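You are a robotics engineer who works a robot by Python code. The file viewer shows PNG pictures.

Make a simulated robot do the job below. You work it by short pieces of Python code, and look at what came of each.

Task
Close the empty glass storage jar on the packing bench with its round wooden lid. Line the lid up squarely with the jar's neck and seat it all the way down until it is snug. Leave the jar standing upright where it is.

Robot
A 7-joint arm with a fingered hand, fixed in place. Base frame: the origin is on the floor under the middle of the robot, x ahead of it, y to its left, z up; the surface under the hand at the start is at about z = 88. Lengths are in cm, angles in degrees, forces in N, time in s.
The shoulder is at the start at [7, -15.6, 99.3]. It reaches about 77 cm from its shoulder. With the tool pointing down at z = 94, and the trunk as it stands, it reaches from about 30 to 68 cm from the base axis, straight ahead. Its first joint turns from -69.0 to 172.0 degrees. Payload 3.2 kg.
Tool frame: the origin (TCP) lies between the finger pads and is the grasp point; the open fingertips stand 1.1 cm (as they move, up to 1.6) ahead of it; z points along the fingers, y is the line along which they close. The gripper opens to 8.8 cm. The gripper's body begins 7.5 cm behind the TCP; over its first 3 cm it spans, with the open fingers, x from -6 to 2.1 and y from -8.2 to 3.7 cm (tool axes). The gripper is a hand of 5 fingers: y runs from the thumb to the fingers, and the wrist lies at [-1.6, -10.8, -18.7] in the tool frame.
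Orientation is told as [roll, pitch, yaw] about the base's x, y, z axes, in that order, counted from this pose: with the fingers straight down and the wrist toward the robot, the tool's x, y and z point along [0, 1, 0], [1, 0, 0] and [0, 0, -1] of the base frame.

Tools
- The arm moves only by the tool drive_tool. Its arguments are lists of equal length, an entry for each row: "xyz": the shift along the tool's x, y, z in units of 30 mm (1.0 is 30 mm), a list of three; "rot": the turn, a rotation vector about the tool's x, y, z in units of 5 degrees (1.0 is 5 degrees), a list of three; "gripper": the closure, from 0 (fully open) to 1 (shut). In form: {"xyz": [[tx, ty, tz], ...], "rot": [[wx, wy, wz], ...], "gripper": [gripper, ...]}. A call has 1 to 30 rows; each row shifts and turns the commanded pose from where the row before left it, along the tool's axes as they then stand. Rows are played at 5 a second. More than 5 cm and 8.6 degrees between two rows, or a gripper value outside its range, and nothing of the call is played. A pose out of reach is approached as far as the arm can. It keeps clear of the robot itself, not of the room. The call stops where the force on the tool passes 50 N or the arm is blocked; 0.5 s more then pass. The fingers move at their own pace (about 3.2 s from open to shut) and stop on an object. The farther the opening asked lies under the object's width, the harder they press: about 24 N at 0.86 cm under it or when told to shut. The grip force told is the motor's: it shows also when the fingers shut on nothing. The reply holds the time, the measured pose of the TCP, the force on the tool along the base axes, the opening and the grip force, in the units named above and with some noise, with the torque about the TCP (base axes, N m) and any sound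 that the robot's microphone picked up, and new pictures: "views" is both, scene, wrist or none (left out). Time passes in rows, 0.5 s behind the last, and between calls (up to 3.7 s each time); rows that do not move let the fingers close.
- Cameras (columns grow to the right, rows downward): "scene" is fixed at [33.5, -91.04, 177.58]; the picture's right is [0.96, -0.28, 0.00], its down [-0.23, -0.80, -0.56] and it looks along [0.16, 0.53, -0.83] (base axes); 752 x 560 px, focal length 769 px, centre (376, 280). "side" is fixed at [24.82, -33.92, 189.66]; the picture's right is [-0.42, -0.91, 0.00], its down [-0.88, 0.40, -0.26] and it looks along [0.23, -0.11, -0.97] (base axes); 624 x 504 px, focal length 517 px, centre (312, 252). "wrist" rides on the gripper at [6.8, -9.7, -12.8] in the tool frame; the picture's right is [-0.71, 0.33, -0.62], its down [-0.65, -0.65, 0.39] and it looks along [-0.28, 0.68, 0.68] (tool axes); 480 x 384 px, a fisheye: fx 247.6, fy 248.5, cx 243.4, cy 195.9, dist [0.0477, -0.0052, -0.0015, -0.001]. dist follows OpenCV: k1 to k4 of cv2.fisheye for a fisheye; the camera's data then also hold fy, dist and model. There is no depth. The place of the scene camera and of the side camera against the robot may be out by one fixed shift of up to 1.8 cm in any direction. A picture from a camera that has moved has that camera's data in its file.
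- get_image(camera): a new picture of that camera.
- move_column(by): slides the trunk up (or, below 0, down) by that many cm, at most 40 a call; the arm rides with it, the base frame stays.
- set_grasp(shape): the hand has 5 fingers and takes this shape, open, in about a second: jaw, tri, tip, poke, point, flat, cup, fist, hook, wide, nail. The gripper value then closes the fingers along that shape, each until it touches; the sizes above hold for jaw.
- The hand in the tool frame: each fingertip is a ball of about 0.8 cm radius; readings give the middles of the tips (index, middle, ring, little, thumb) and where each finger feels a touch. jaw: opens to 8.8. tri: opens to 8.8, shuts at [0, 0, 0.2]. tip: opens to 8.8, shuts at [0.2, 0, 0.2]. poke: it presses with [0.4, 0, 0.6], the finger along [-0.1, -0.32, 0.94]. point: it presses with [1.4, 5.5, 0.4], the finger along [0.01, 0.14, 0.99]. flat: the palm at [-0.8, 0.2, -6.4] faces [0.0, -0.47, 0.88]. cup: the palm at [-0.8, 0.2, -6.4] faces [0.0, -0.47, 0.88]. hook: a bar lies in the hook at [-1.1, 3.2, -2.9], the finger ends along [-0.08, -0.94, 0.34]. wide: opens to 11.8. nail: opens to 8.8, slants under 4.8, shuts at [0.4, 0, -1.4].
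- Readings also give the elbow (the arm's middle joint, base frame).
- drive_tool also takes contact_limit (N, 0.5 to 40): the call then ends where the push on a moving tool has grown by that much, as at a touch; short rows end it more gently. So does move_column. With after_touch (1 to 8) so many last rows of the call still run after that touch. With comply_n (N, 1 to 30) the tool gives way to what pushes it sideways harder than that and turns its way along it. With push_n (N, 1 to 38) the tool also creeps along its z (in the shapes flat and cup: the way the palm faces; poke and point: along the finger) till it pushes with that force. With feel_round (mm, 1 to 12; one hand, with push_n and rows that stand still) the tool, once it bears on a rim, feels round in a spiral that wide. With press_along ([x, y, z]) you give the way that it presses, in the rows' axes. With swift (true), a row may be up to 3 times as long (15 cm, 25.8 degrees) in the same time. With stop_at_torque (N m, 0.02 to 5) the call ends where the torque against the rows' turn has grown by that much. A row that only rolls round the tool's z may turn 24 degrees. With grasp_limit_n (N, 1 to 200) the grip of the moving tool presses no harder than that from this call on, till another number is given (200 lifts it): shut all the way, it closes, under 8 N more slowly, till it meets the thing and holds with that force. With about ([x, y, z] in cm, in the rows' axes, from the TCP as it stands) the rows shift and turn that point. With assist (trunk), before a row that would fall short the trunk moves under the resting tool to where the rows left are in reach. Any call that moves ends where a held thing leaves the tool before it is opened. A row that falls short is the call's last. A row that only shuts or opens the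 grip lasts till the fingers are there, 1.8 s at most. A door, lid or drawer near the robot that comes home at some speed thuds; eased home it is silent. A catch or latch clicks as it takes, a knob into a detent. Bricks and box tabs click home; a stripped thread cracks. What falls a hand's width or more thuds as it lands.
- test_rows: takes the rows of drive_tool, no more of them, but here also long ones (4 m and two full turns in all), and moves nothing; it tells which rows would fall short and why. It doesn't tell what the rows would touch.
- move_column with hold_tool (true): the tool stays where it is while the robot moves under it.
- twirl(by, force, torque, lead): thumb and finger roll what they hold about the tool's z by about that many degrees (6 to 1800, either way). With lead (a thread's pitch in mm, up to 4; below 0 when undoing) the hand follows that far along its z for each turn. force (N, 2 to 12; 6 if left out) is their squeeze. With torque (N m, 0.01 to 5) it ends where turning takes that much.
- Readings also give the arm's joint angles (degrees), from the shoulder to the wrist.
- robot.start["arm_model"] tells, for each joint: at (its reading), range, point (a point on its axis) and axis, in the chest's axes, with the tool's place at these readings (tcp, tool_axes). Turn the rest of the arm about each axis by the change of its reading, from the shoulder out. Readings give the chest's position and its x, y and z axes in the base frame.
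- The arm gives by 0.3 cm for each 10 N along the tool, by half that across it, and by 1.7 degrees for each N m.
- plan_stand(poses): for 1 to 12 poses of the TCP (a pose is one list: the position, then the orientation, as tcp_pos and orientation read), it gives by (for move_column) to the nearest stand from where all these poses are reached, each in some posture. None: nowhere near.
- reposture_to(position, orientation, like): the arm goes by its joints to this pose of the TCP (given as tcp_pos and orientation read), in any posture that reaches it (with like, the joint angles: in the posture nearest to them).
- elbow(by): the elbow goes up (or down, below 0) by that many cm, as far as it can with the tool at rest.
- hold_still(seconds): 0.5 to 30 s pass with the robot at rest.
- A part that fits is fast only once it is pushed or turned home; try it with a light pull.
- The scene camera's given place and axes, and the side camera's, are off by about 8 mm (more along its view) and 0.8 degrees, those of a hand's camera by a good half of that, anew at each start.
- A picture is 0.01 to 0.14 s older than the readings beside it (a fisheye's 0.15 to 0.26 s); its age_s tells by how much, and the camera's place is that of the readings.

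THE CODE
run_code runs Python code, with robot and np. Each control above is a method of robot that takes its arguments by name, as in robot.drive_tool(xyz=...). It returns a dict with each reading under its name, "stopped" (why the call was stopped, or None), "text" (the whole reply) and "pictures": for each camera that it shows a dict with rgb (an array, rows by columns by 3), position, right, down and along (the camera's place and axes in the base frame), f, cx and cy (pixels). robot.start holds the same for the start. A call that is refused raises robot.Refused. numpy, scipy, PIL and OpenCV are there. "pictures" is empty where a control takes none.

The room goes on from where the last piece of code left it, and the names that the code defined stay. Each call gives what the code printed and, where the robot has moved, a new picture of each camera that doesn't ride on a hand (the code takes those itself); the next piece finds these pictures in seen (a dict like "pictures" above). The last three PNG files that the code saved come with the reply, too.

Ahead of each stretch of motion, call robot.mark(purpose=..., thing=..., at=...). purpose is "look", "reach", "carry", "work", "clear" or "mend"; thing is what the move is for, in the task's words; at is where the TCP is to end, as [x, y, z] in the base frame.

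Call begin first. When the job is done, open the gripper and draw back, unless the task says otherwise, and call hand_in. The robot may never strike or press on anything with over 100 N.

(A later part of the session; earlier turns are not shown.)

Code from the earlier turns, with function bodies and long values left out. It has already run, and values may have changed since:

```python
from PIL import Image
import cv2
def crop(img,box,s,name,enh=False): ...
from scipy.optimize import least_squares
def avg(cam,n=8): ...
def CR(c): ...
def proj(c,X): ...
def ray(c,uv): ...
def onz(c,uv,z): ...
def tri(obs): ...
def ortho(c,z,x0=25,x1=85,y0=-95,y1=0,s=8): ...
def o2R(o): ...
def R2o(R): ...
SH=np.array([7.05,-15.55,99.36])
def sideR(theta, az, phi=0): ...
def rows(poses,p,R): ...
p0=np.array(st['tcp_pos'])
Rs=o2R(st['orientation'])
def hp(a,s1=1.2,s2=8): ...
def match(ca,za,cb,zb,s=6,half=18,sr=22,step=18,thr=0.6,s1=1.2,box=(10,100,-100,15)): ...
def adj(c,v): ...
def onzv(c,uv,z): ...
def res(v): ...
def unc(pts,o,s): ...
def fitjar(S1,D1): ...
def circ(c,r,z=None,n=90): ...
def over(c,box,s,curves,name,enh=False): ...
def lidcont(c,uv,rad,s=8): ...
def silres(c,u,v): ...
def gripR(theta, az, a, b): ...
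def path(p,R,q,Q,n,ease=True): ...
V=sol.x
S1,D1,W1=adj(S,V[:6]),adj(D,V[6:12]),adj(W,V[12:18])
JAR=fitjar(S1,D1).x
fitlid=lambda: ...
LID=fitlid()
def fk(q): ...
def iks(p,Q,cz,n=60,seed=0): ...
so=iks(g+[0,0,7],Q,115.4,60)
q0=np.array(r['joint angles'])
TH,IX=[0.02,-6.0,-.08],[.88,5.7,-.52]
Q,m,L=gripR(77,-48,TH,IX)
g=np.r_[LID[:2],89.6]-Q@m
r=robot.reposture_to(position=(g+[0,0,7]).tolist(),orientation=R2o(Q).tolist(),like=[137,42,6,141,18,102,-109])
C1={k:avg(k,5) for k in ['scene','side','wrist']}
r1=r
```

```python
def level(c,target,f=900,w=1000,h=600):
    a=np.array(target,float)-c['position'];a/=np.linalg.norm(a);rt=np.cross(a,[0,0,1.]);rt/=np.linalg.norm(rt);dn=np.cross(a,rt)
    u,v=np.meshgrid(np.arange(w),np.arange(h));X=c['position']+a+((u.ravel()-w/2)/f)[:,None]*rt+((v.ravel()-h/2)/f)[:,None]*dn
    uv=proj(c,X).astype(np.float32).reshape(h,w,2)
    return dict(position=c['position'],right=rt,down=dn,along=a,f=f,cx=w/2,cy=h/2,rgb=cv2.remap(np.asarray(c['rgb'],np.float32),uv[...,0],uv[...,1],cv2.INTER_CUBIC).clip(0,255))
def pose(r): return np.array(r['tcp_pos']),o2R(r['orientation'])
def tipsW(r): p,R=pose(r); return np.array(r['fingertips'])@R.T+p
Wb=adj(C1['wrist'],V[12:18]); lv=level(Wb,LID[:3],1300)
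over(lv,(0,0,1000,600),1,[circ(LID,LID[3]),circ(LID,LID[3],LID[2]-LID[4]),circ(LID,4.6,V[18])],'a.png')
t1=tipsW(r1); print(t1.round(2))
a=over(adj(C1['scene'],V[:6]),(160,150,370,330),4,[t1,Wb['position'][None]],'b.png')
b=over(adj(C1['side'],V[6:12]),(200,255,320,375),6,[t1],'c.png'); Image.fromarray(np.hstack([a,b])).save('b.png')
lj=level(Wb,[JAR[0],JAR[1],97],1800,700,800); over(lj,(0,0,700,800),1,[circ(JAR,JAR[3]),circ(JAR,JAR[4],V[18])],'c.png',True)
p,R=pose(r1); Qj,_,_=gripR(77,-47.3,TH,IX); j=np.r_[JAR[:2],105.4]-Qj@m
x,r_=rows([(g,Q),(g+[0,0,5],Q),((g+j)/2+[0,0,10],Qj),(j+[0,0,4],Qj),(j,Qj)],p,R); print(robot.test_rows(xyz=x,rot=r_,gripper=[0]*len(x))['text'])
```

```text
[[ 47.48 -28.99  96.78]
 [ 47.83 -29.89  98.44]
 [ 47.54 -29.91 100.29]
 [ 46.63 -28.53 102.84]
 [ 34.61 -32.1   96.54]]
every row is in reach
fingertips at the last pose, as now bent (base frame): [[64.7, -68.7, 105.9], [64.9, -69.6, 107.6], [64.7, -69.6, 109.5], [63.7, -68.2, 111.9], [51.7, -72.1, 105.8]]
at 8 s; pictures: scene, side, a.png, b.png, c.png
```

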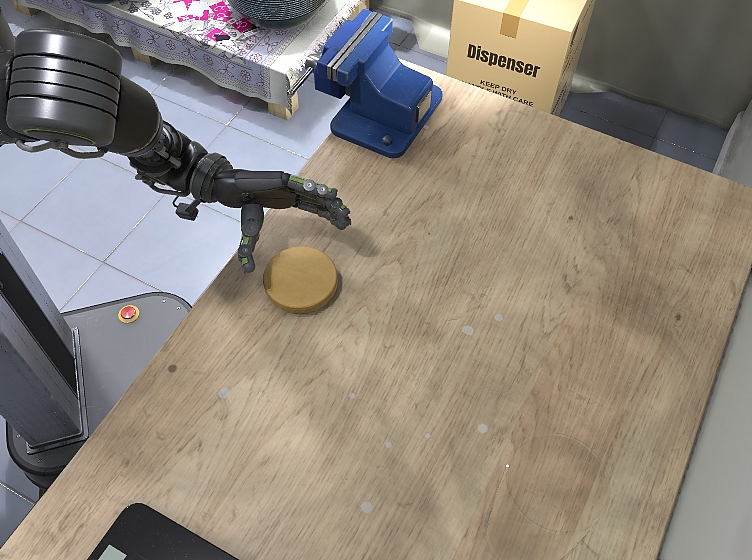

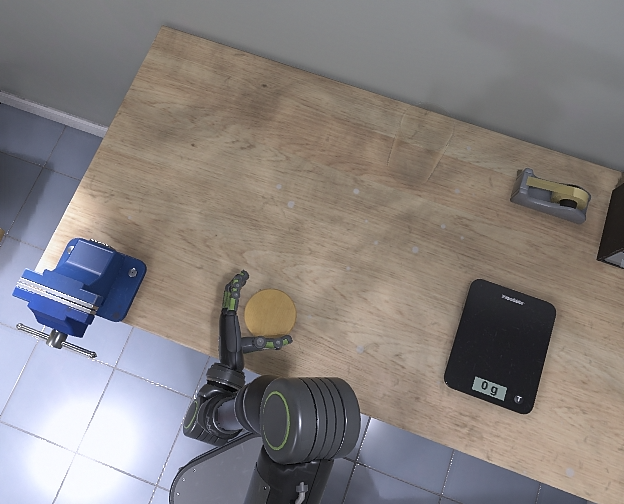

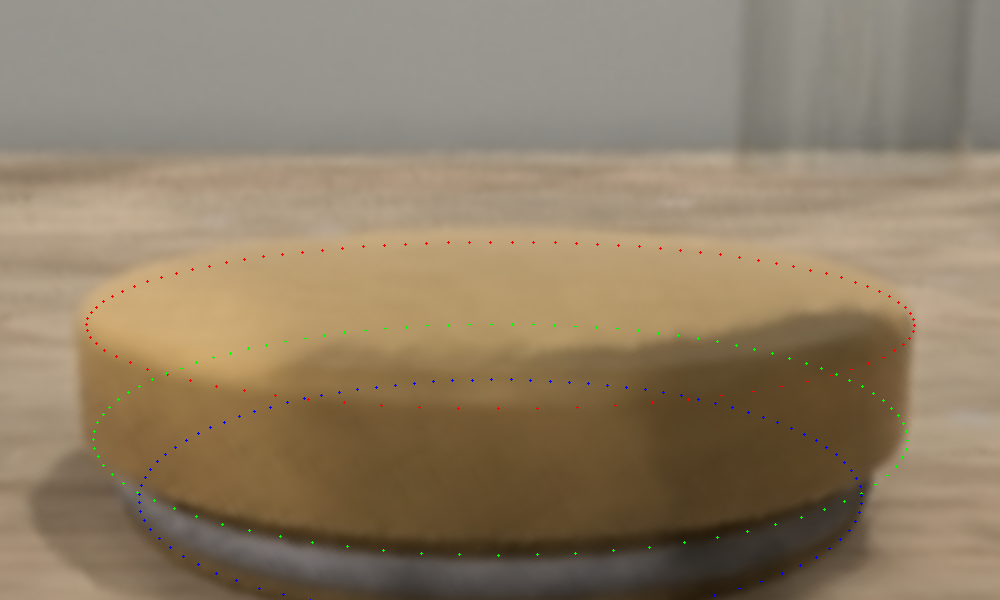

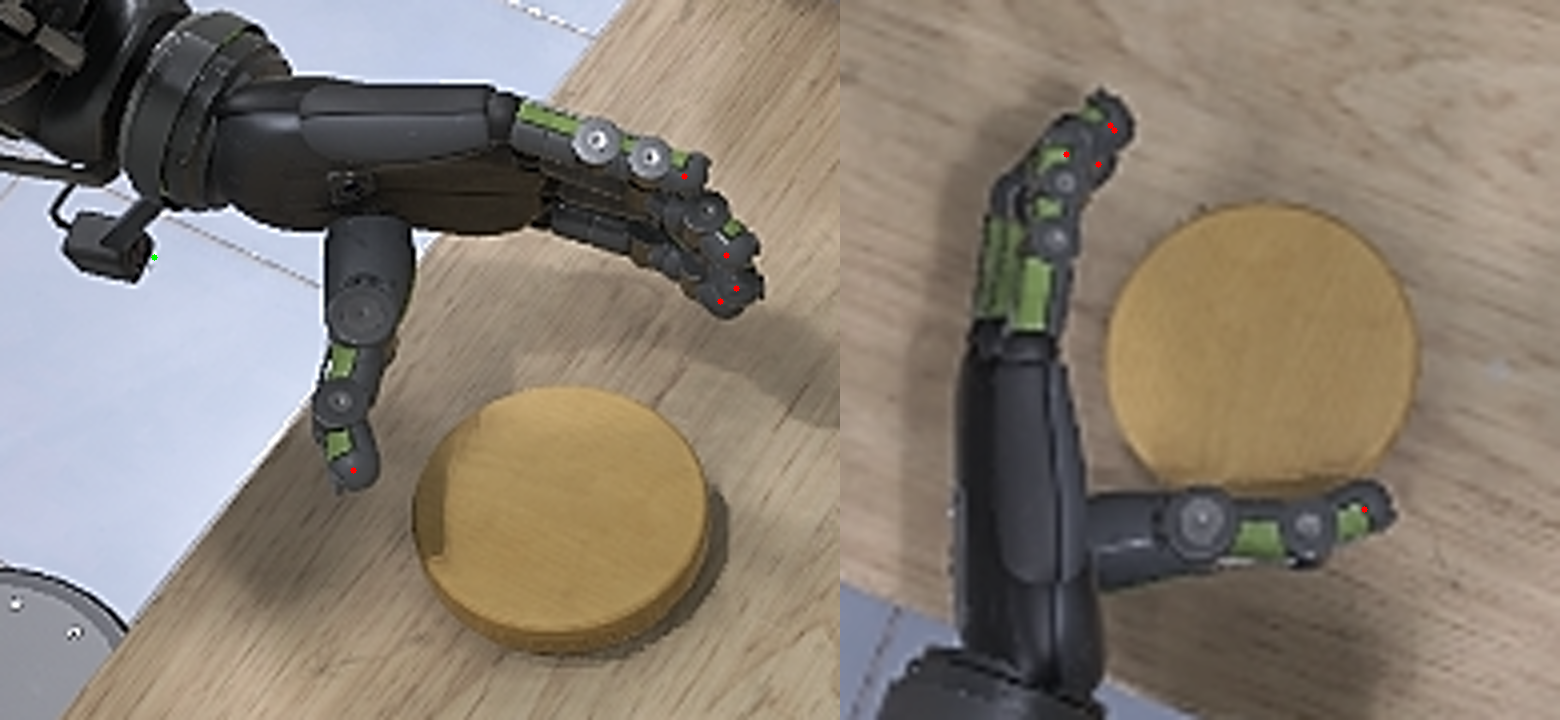

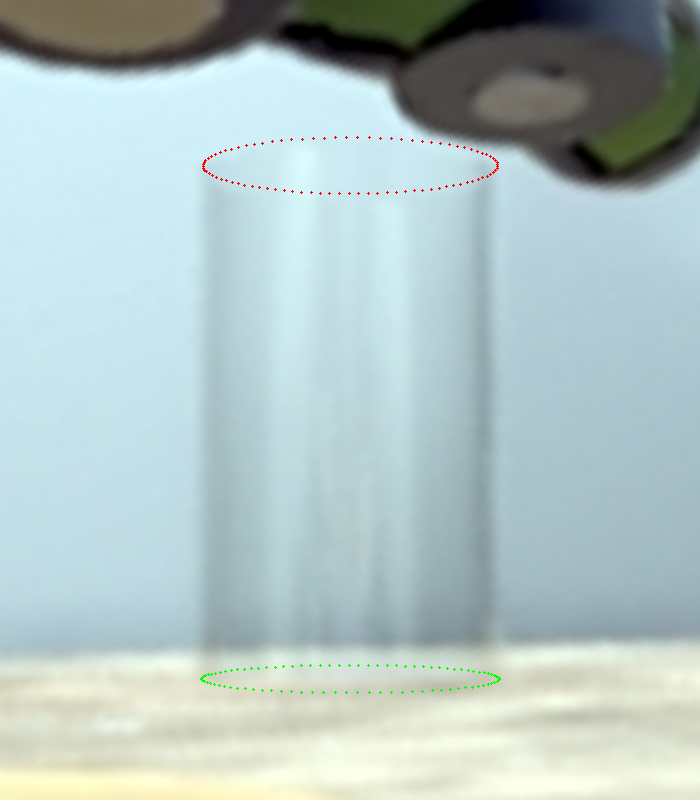

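```python
cmd=[g+[0,0,7],Q]
def drive(ps,gr,**k):
    global cmd
    x,r_=rows(ps,*cmd); gr=[float(gr)]*len(x) if np.isscalar(gr) else [float(a) for a in gr]
    r=robot.drive_tool(xyz=x,rot=r_,gripper=gr,**k); print(r['text'])
    cmd=[np.array(ps[-1][0]),ps[-1][1]] if not r['stopped'] else list(pose(r))
    return r
fw=Q[:,2]*[1,1,0];fw/=np.linalg.norm(fw)
g=np.array([41.17,-30.92,89.52])-Q@m-0.45*fw; print(g)
robot.mark(purpose="reach",thing="round wooden lid",at=g.round(1).tolist())
r=drive(path(*cmd,g,Q,10),0,contact_limit=6); print(tipsW(r).round(2))
def look(n=4):
    global C,Sx,Dx,Wx
    C={k:avg(k,n) for k in ['scene','side','wrist']}
    Sx,Dx,Wx=adj(C['scene'],V[:6]),adj(C['side'],V[6:12]),adj(C['wrist'],V[12:18])
look(); t1=tipsW(r)
a=over(Sx,(170,170,380,350),4,[t1],'b.png');b=over(Dx,(200,255,320,375),6,[t1],'c.png'); Image.fromarray(np.hstack([a,b])).save('b.png')
over(level(Wx,LID[:3],900),(0,0,1000,600),1,[t1,circ(LID,LID[3]),circ(LID,LID[3],LID[2]-LID[4])],'c.png');
```

```text
[ 41.27849764 -30.8442087   89.89957994]
t: 11.7
tcp_pos: [41.3, -30.89, 89.94]
orientation: [-76.7, -3.6, 9.7]
wrist_force: [-0.6, 0.1, -0.2]
torque: [-0.02, -0.03, 0.01]
gripper_width: 11.77
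grasp_force: 0.0
shape: wide
fingertips: [[0.83, 6.43, -1.14], [-0.99, 6.72, -0.6], [-2.79, 6.55, -1.06], [-4.96, 6.05, -3.13], [0.04, -6.77, -0.38]]
joint angles: [116.1, 35.2, 11.9, 130.5, 17.3, 105.0, -98.8]
elbow: [26.93, -29.45, 121.99]
joints allow a turn about the tool's z of: [10.0, -70.0]
trunk travel left (down, up): [-77.9, 6.1]
chest position: [0.03, -0.11, 115.42]
chest axes: [[1.0, 0.0, -0.0006], [0.0, 1.0, 0.0014], [0.0006, -0.0014, 1.0]]
[[ 47.44 -28.52  89.8 ]
 [ 47.78 -29.42  91.46]
 [ 47.49 -29.44  93.3 ]
 [ 46.59 -28.05  95.86]
 [ 34.57 -31.66  89.56]]
at 12 s; pictures: scene, side, b.png, c.png
```

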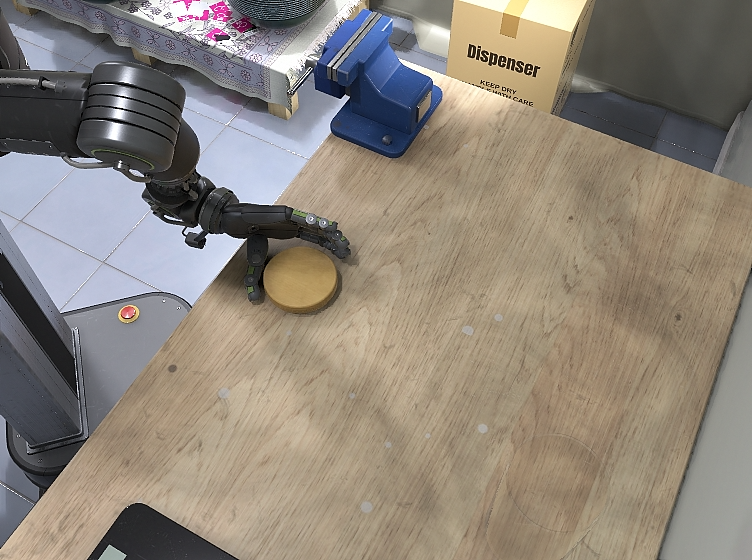

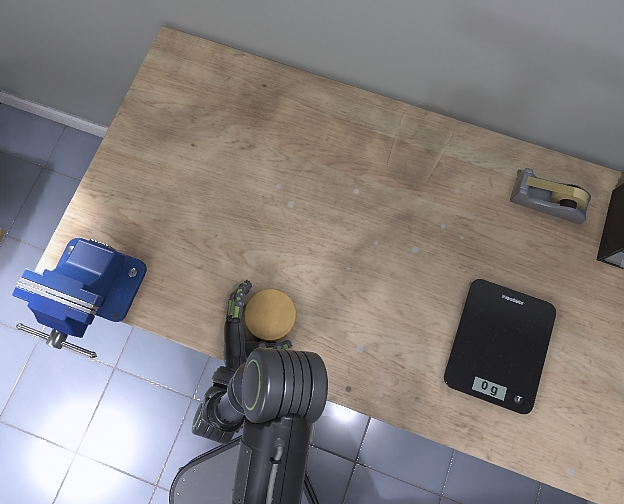

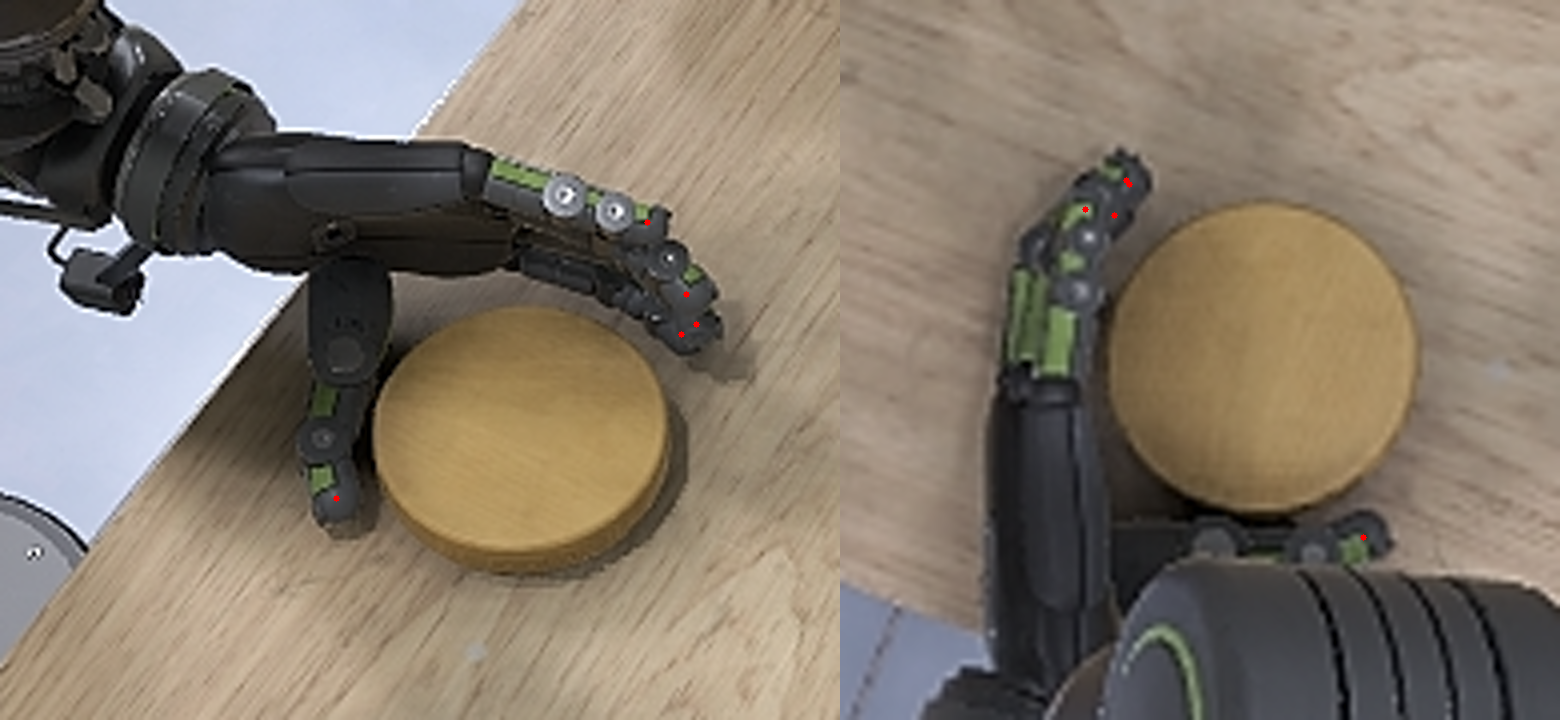

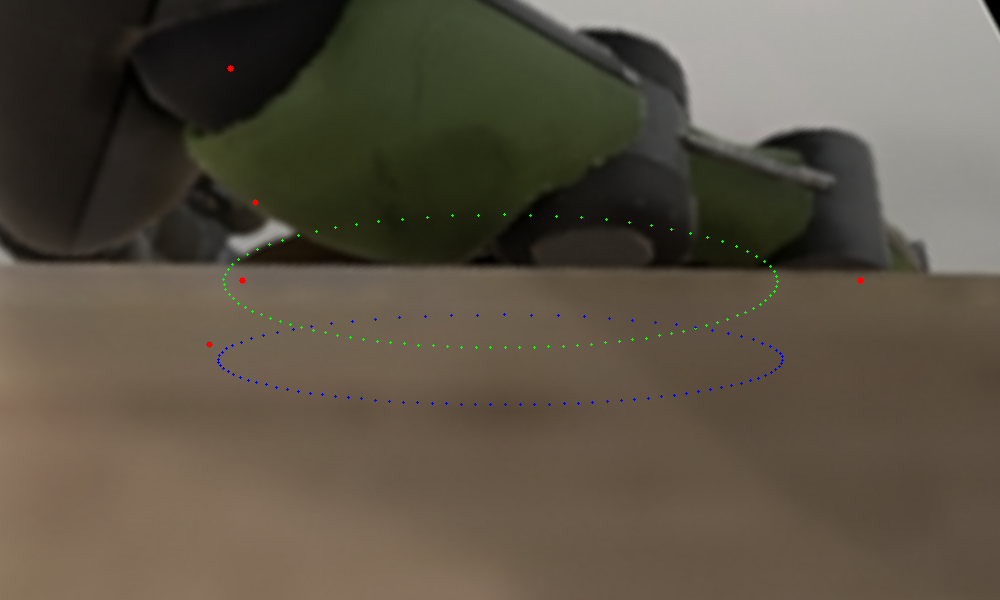

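```python
GR=0.24
r=drive([tuple(cmd)]*3,GR); print(tipsW(r).round(2))
look(); t1=tipsW(r)
a=over(Sx,(170,170,380,350),4,[t1,circ(LID,LID[3])],'b.png');b=over(Dx,(200,255,320,375),6,[t1,circ(LID,LID[3])],'c.png'); Image.fromarray(np.hstack([a,b])).save('b.png')
import os; os.remove('c.png')
```

```text
t: 13.4
tcp_pos: [41.12, -31.0, 89.92]
orientation: [-77.2, -3.7, 9.7]
wrist_force: [1.3, 0.9, 1.8]
mean force: [0.01, 0.09, 0.47]
torque: [0.01, -0.03, 0.0]
gripper_width: 8.93
grasp_force: 3.2
shape: wide
fingertips: [[0.94, 5.48, -0.35], [-1.02, 4.78, 0.32], [-2.68, 4.28, 0.06], [-4.51, 4.07, -1.73], [0.01, -5.7, 0.02]]
touch: [[0.86, 4.05, -1.77], [-0.41, 4.74, 0.45], -, -, [0.09, -5.05, -0.32]]
joint angles: [115.9, 35.0, 11.9, 130.4, 17.2, 105.3, -98.8]
elbow: [26.76, -29.27, 121.73]
joints allow a turn about the tool's z of: [10.0, -70.0]
trunk travel left (down, up): [-77.9, 6.1]
chest position: [0.02, -0.08, 115.43]
chest axes: [[1.0, 0.0001, -0.0005], [-0.0001, 1.0, 0.0011], [0.0005, -0.0011, 1.0]]
[[ 46.47 -29.53  89.44]
 [ 45.85 -30.74  91.15]
 [ 45.27 -30.95  92.79]
 [ 44.7  -29.69  94.95]
 [ 35.52 -31.98  89.54]]
at 13 s; pictures: scene, side, b.png
```

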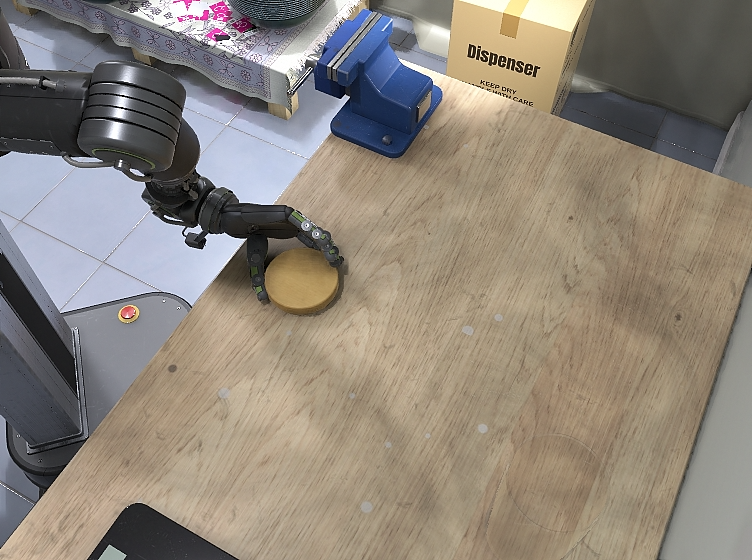

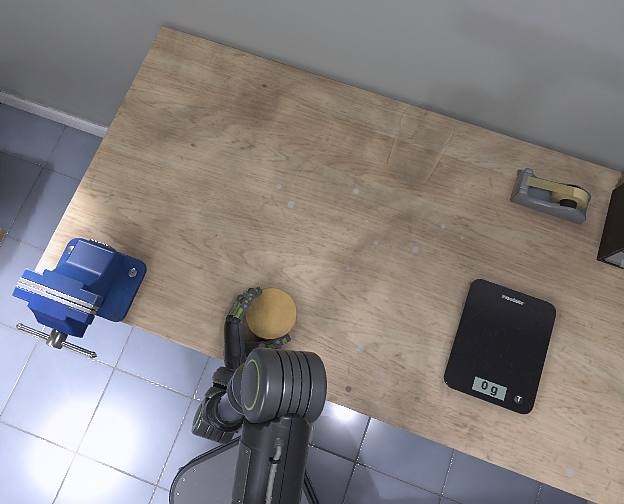

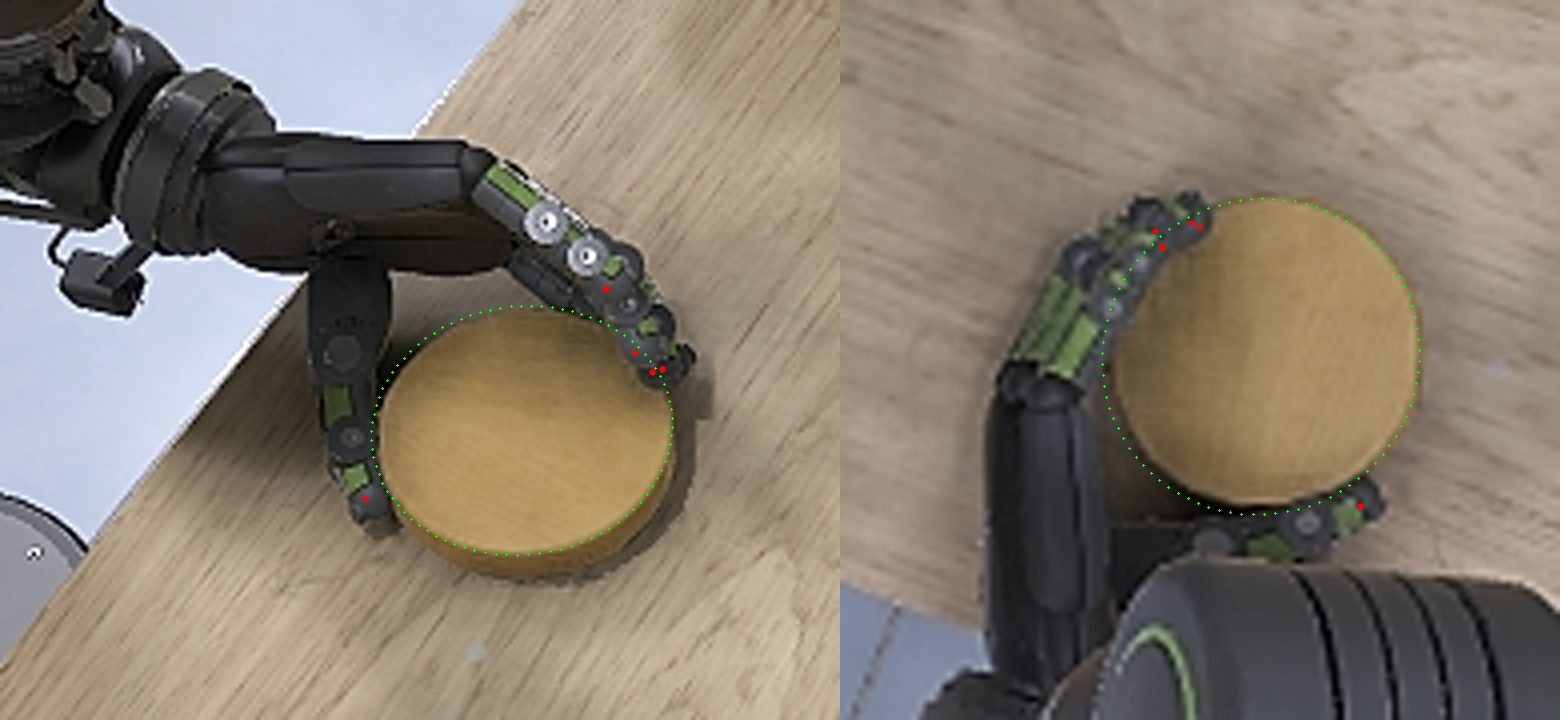

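```python
look(8)
over(Sx,(245,225,360,330),8,[circ(LID,LID[3]),circ(LID,LID[3],LID[2]-1.4)],'a.png')
over(Dx,(230,275,310,355),10,[circ(LID,LID[3])],'b.png')
a=over(D1,(230,275,310,355),10,[circ(LID,LID[3])],'c.png');b=over(S1,(245,230,360,330),8,[circ(LID,LID[3]),circ(LID,LID[3],LID[2]-1.4)],'c.png');Image.fromarray(np.hstack([a,b])).save('c.png')
print(robot.get_image(camera='wrist')['text'])
```

```text
taken
at 13 s; pictures: a.png, b.png, c.png
```

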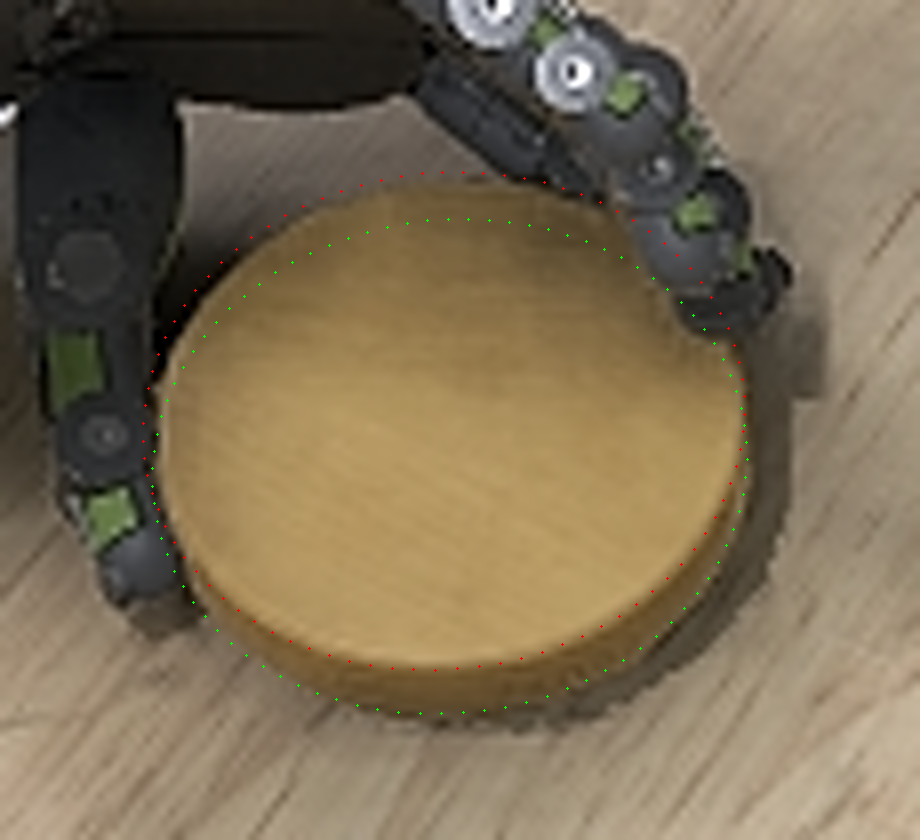

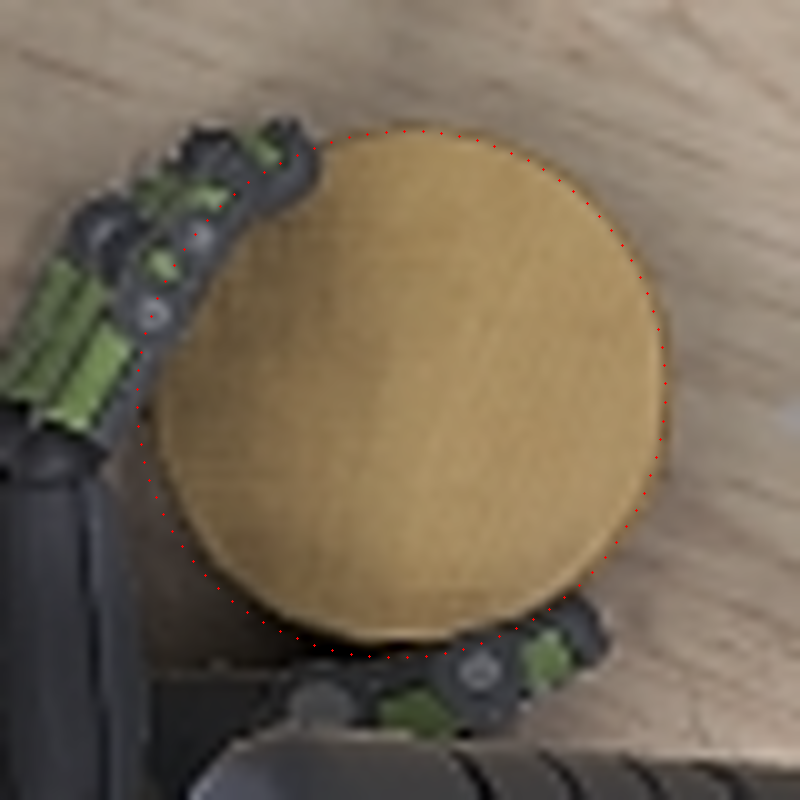

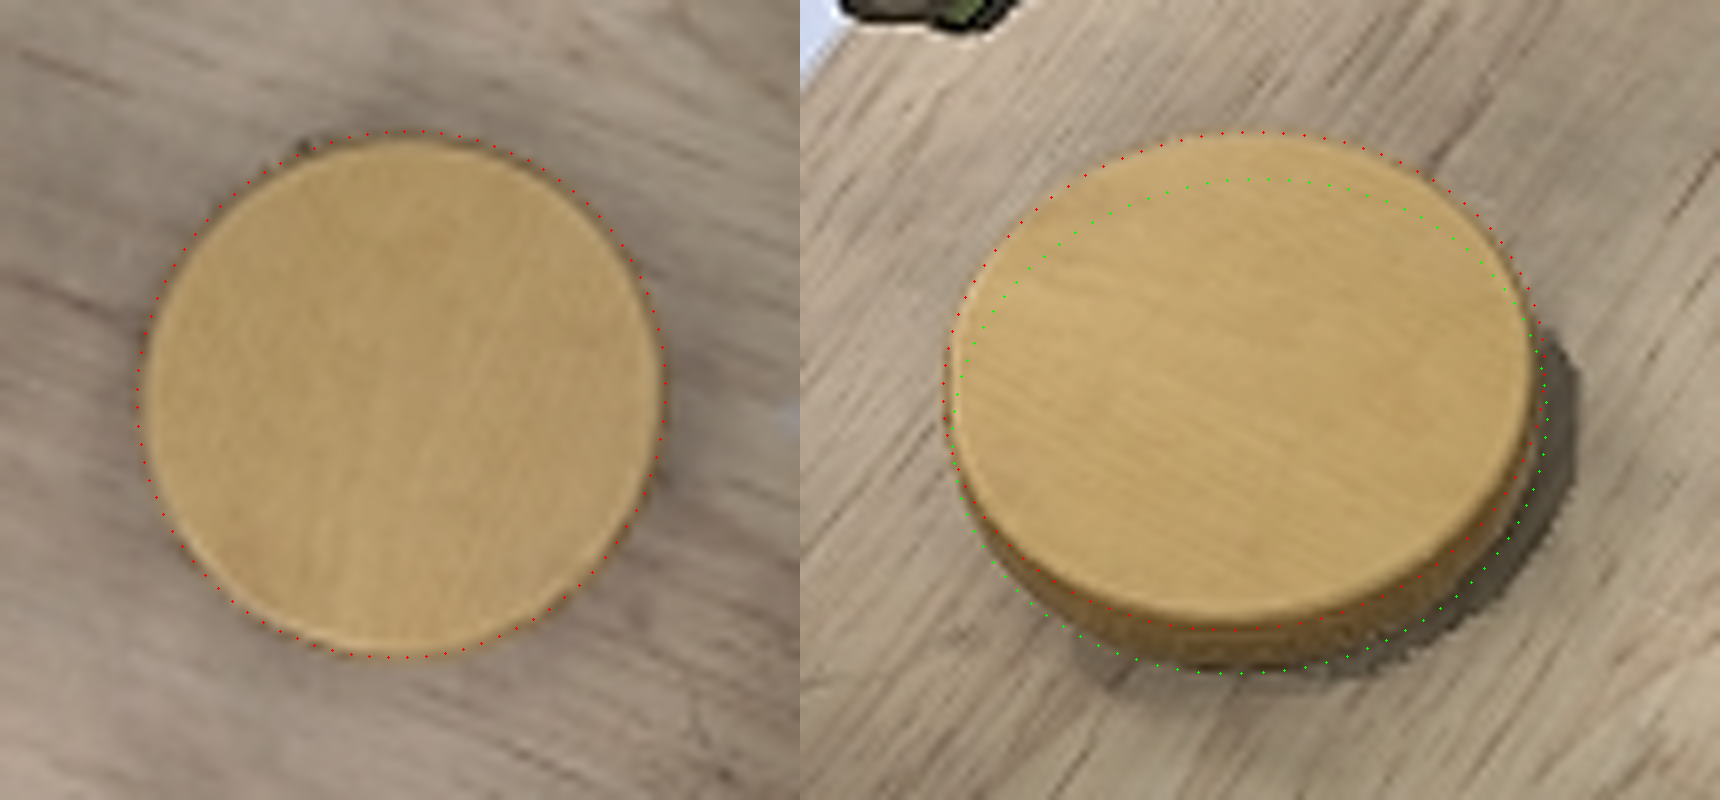

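```python
GR=0.36
r=drive([tuple(cmd)]*4,GR,grasp_limit_n=18); print(tipsW(r).round(2))
look(6)
over(Sx,(245,225,360,330),8,[circ(LID,LID[3]),circ(LID,LID[3],LID[2]-1.4)],'a.png')
over(Dx,(230,275,310,355),10,[circ(LID,LID[3])],'b.png');
```

```text
t: 14.6
tcp_pos: [41.08, -31.04, 89.93]
orientation: [-77.1, -3.7, 9.8]
wrist_force: [-1.1, 0.2, 1.5]
mean force: [-0.56, -0.38, 1.61]
torque: [0.0, -0.07, 0.0]
gripper_width: 8.28
grasp_force: 18.2
shape: wide
fingertips: [[1.0, 5.42, -0.38], [-1.01, 4.51, 0.49], [-2.68, 4.28, 0.06], [-4.51, 4.07, -1.73], [-0.07, -5.34, 0.09]]
touch: [[0.86, 4.31, -2.07], [-0.44, 4.44, 0.52], -, -, [-0.04, -4.67, -0.4]]
joint angles: [116.0, 35.0, 11.9, 130.4, 17.4, 105.3, -98.9]
elbow: [26.76, -29.27, 121.73]
joints allow a turn about the tool's z of: [10.0, -70.0]
trunk travel left (down, up): [-77.9, 6.1]
chest position: [-0.02, -0.1, 115.42]
chest axes: [[1.0, 0.0, -0.0002], [0.0, 1.0, 0.0013], [0.0002, -0.0013, 1.0]]
[[ 46.37 -29.52  89.39]
 [ 45.58 -30.98  91.09]
 [ 45.24 -30.99  92.8 ]
 [ 44.66 -29.73  94.97]
 [ 35.84 -32.05  89.63]]
at 15 s; pictures: scene, side, a.png, b.png
```

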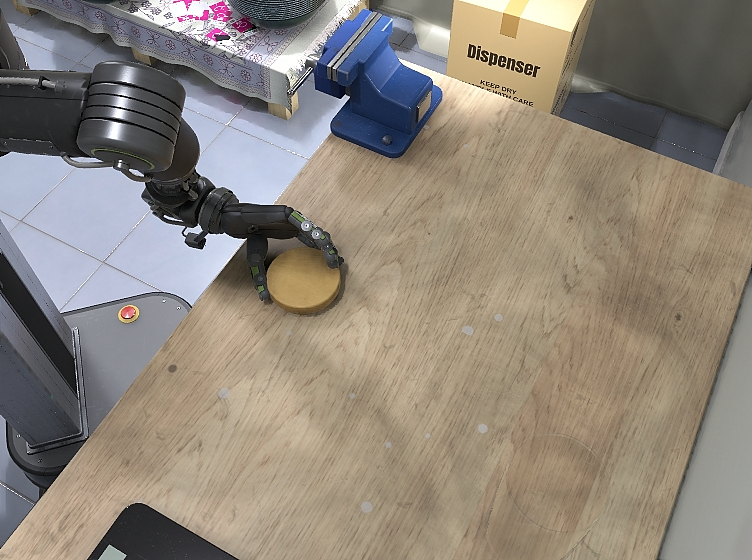

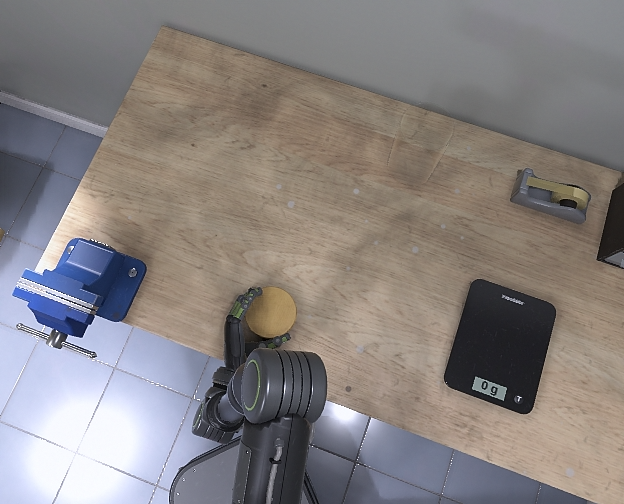

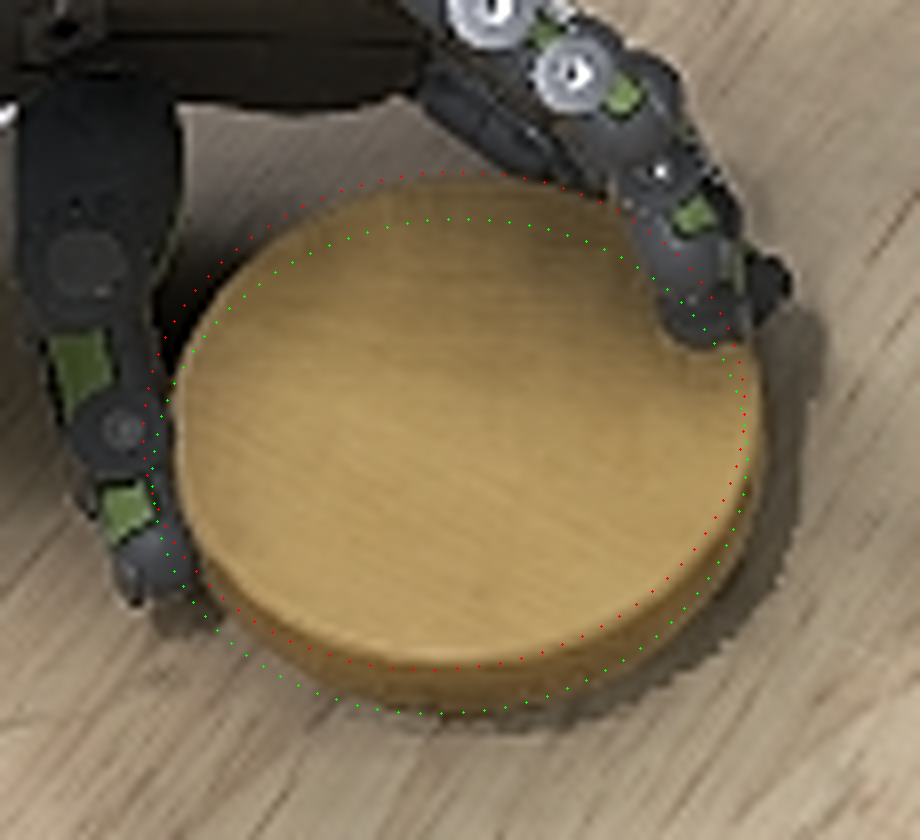

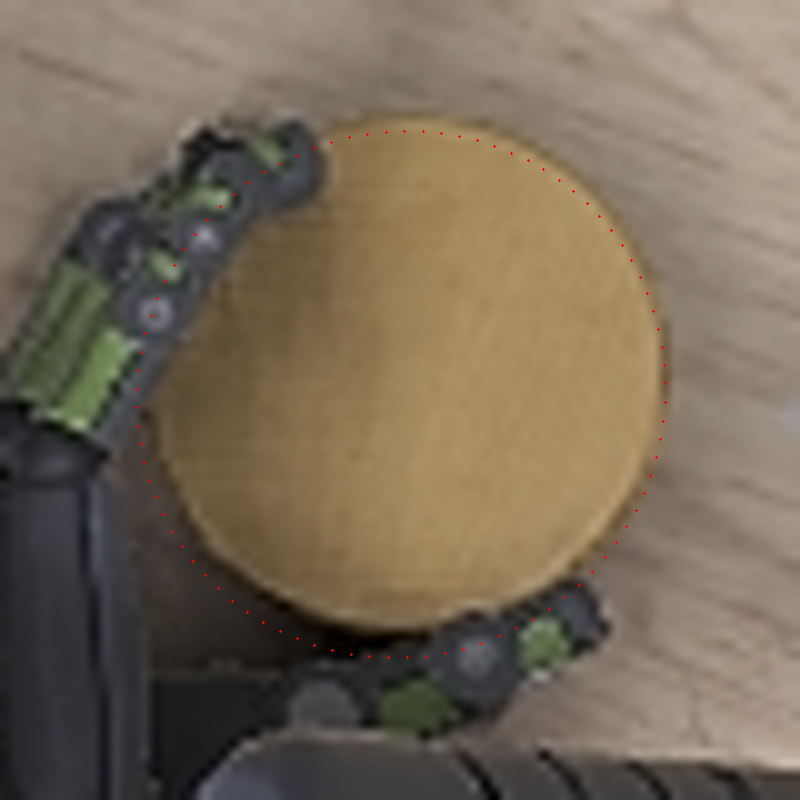

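```python
rg=r
robot.mark(purpose="carry",thing="round wooden lid",at=j.round(1).tolist())
ej=np.r_[JAR[:2]-SH[:2],0];ej/=np.linalg.norm(ej)
r=drive(path(*cmd,g+[0,0,7]+1.5*ej,Q,7),GR)
look(6); p,R=pose(r); t1=tipsW(r)
over(level(Wx,p,1100,1000,700),(0,0,1000,700),1,[t1],'a.png')
crop(Sx['rgb'],(230,190,370,310),7,'b.png')
```

```text
t: 16.4
tcp_pos: [42.14, -31.94, 96.91]
orientation: [-77.0, -3.5, 9.8]
wrist_force: [-0.6, -0.1, 0.2]
torque: [0.02, 0.0, -0.01]
gripper_width: 7.58
grasp_force: 0.0
shape: wide
fingertips: [[0.92, 4.34, 0.08], [-0.95, 4.42, 0.47], [-2.76, 4.62, 0.01], [-4.51, 4.27, -1.74], [-0.06, -4.46, 0.29]]
joint angles: [137.8, 38.4, 5.3, 139.2, 19.8, 98.2, -106.8]
elbow: [22.15, -30.92, 128.1]
joints allow a turn about the tool's z of: [20.0, -60.0]
trunk travel left (down, up): [-77.9, 6.1]
chest position: [-0.0, -0.11, 115.4]
chest axes: [[1.0, 0.0, -0.0003], [0.0, 1.0, 0.0014], [0.0003, -0.0014, 1.0]]
stopped in row 7: the held thing left the tool; the commanded pose is now the measured one
at 16 s; pictures: scene, side, a.png, b.png
```

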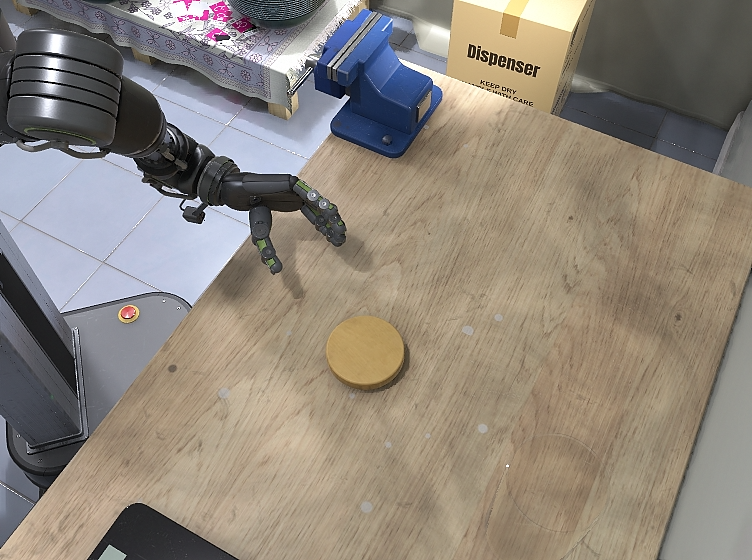

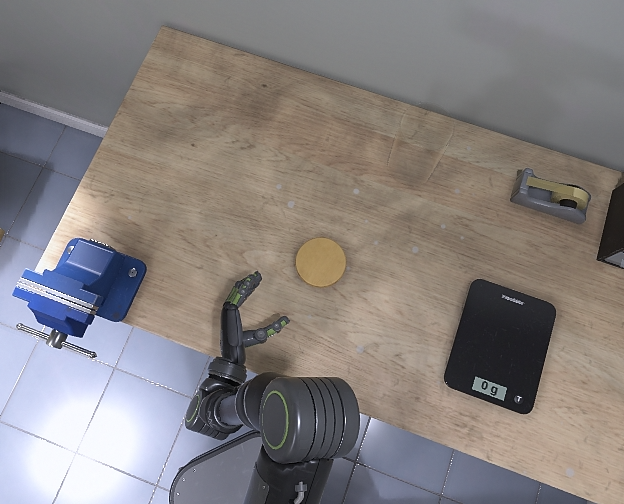

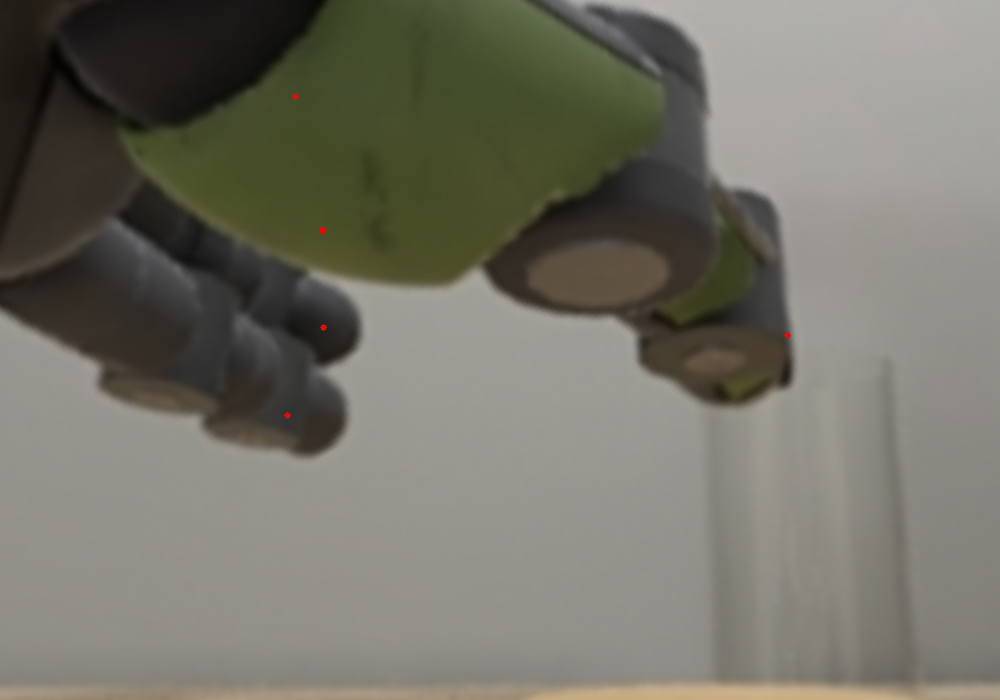

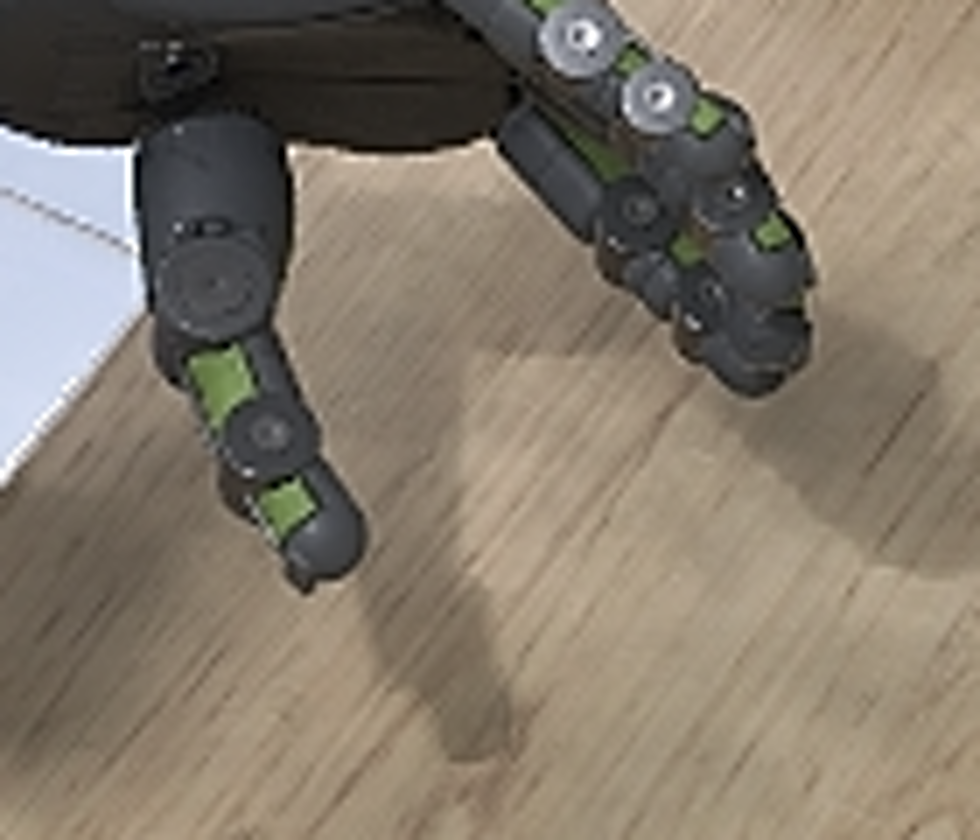

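```python
r2=r; C2=dict(C); S2,D2,W2=Sx,Dx,Wx
lc2=[lidcont(S2,(365,353),48),lidcont(D2,(321,262),34)]
s=least_squares(lambda v:np.concatenate([silres(c,u,np.r_[v,1.4]) for c,u in zip([S2,D2],lc2)]),[46,-44,90.2,5.05],loss='soft_l1',f_scale=.05);LID2=s.x;print(LID2.round(2),s.fun.std())
def toolplane(c,r,x,s=55):
    p,R=pose(r); ys=np.arange(-9,9,1/s); zs=np.arange(-11,2,1/s); Y,Z=np.meshgrid(ys,zs)
    uv=proj(c,np.c_[np.full(Y.size,x),Y.ravel(),Z.ravel()]@R.T+p).astype(np.float32).reshape(Y.shape+(2,))
    a=cv2.remap(np.asarray(c['rgb'],np.float32),uv[...,0],uv[...,1],cv2.INTER_CUBIC).clip(0,255)
    a=(255*(a/255)**.6).astype(np.uint8)
    for y in range(-9,9):
        for z in range(-11,2): cv2.circle(a,((y+9)*s,(z+11)*s),2 if y==0 or z==0 else 1,(255,255,0),-1)
    for t in r['fingertips']: cv2.circle(a,(int((t[1]+9)*s),int((t[2]+11)*s)),4,(255,0,0),-1)
    return a
Image.fromarray(toolplane(W2,r2,1.7)).save('a.png')
Image.fromarray(toolplane(D2,r2,-5.2)).save('b.png')
Image.fromarray(toolplane(adj(C1['side'],V[6:12]),r1,-5.5)).save('c.png')
```

```text
[ 46.56 -44.31  90.24   5.09] 0.11315223322288441
at 16 s; pictures: a.png, b.png, c.png
```

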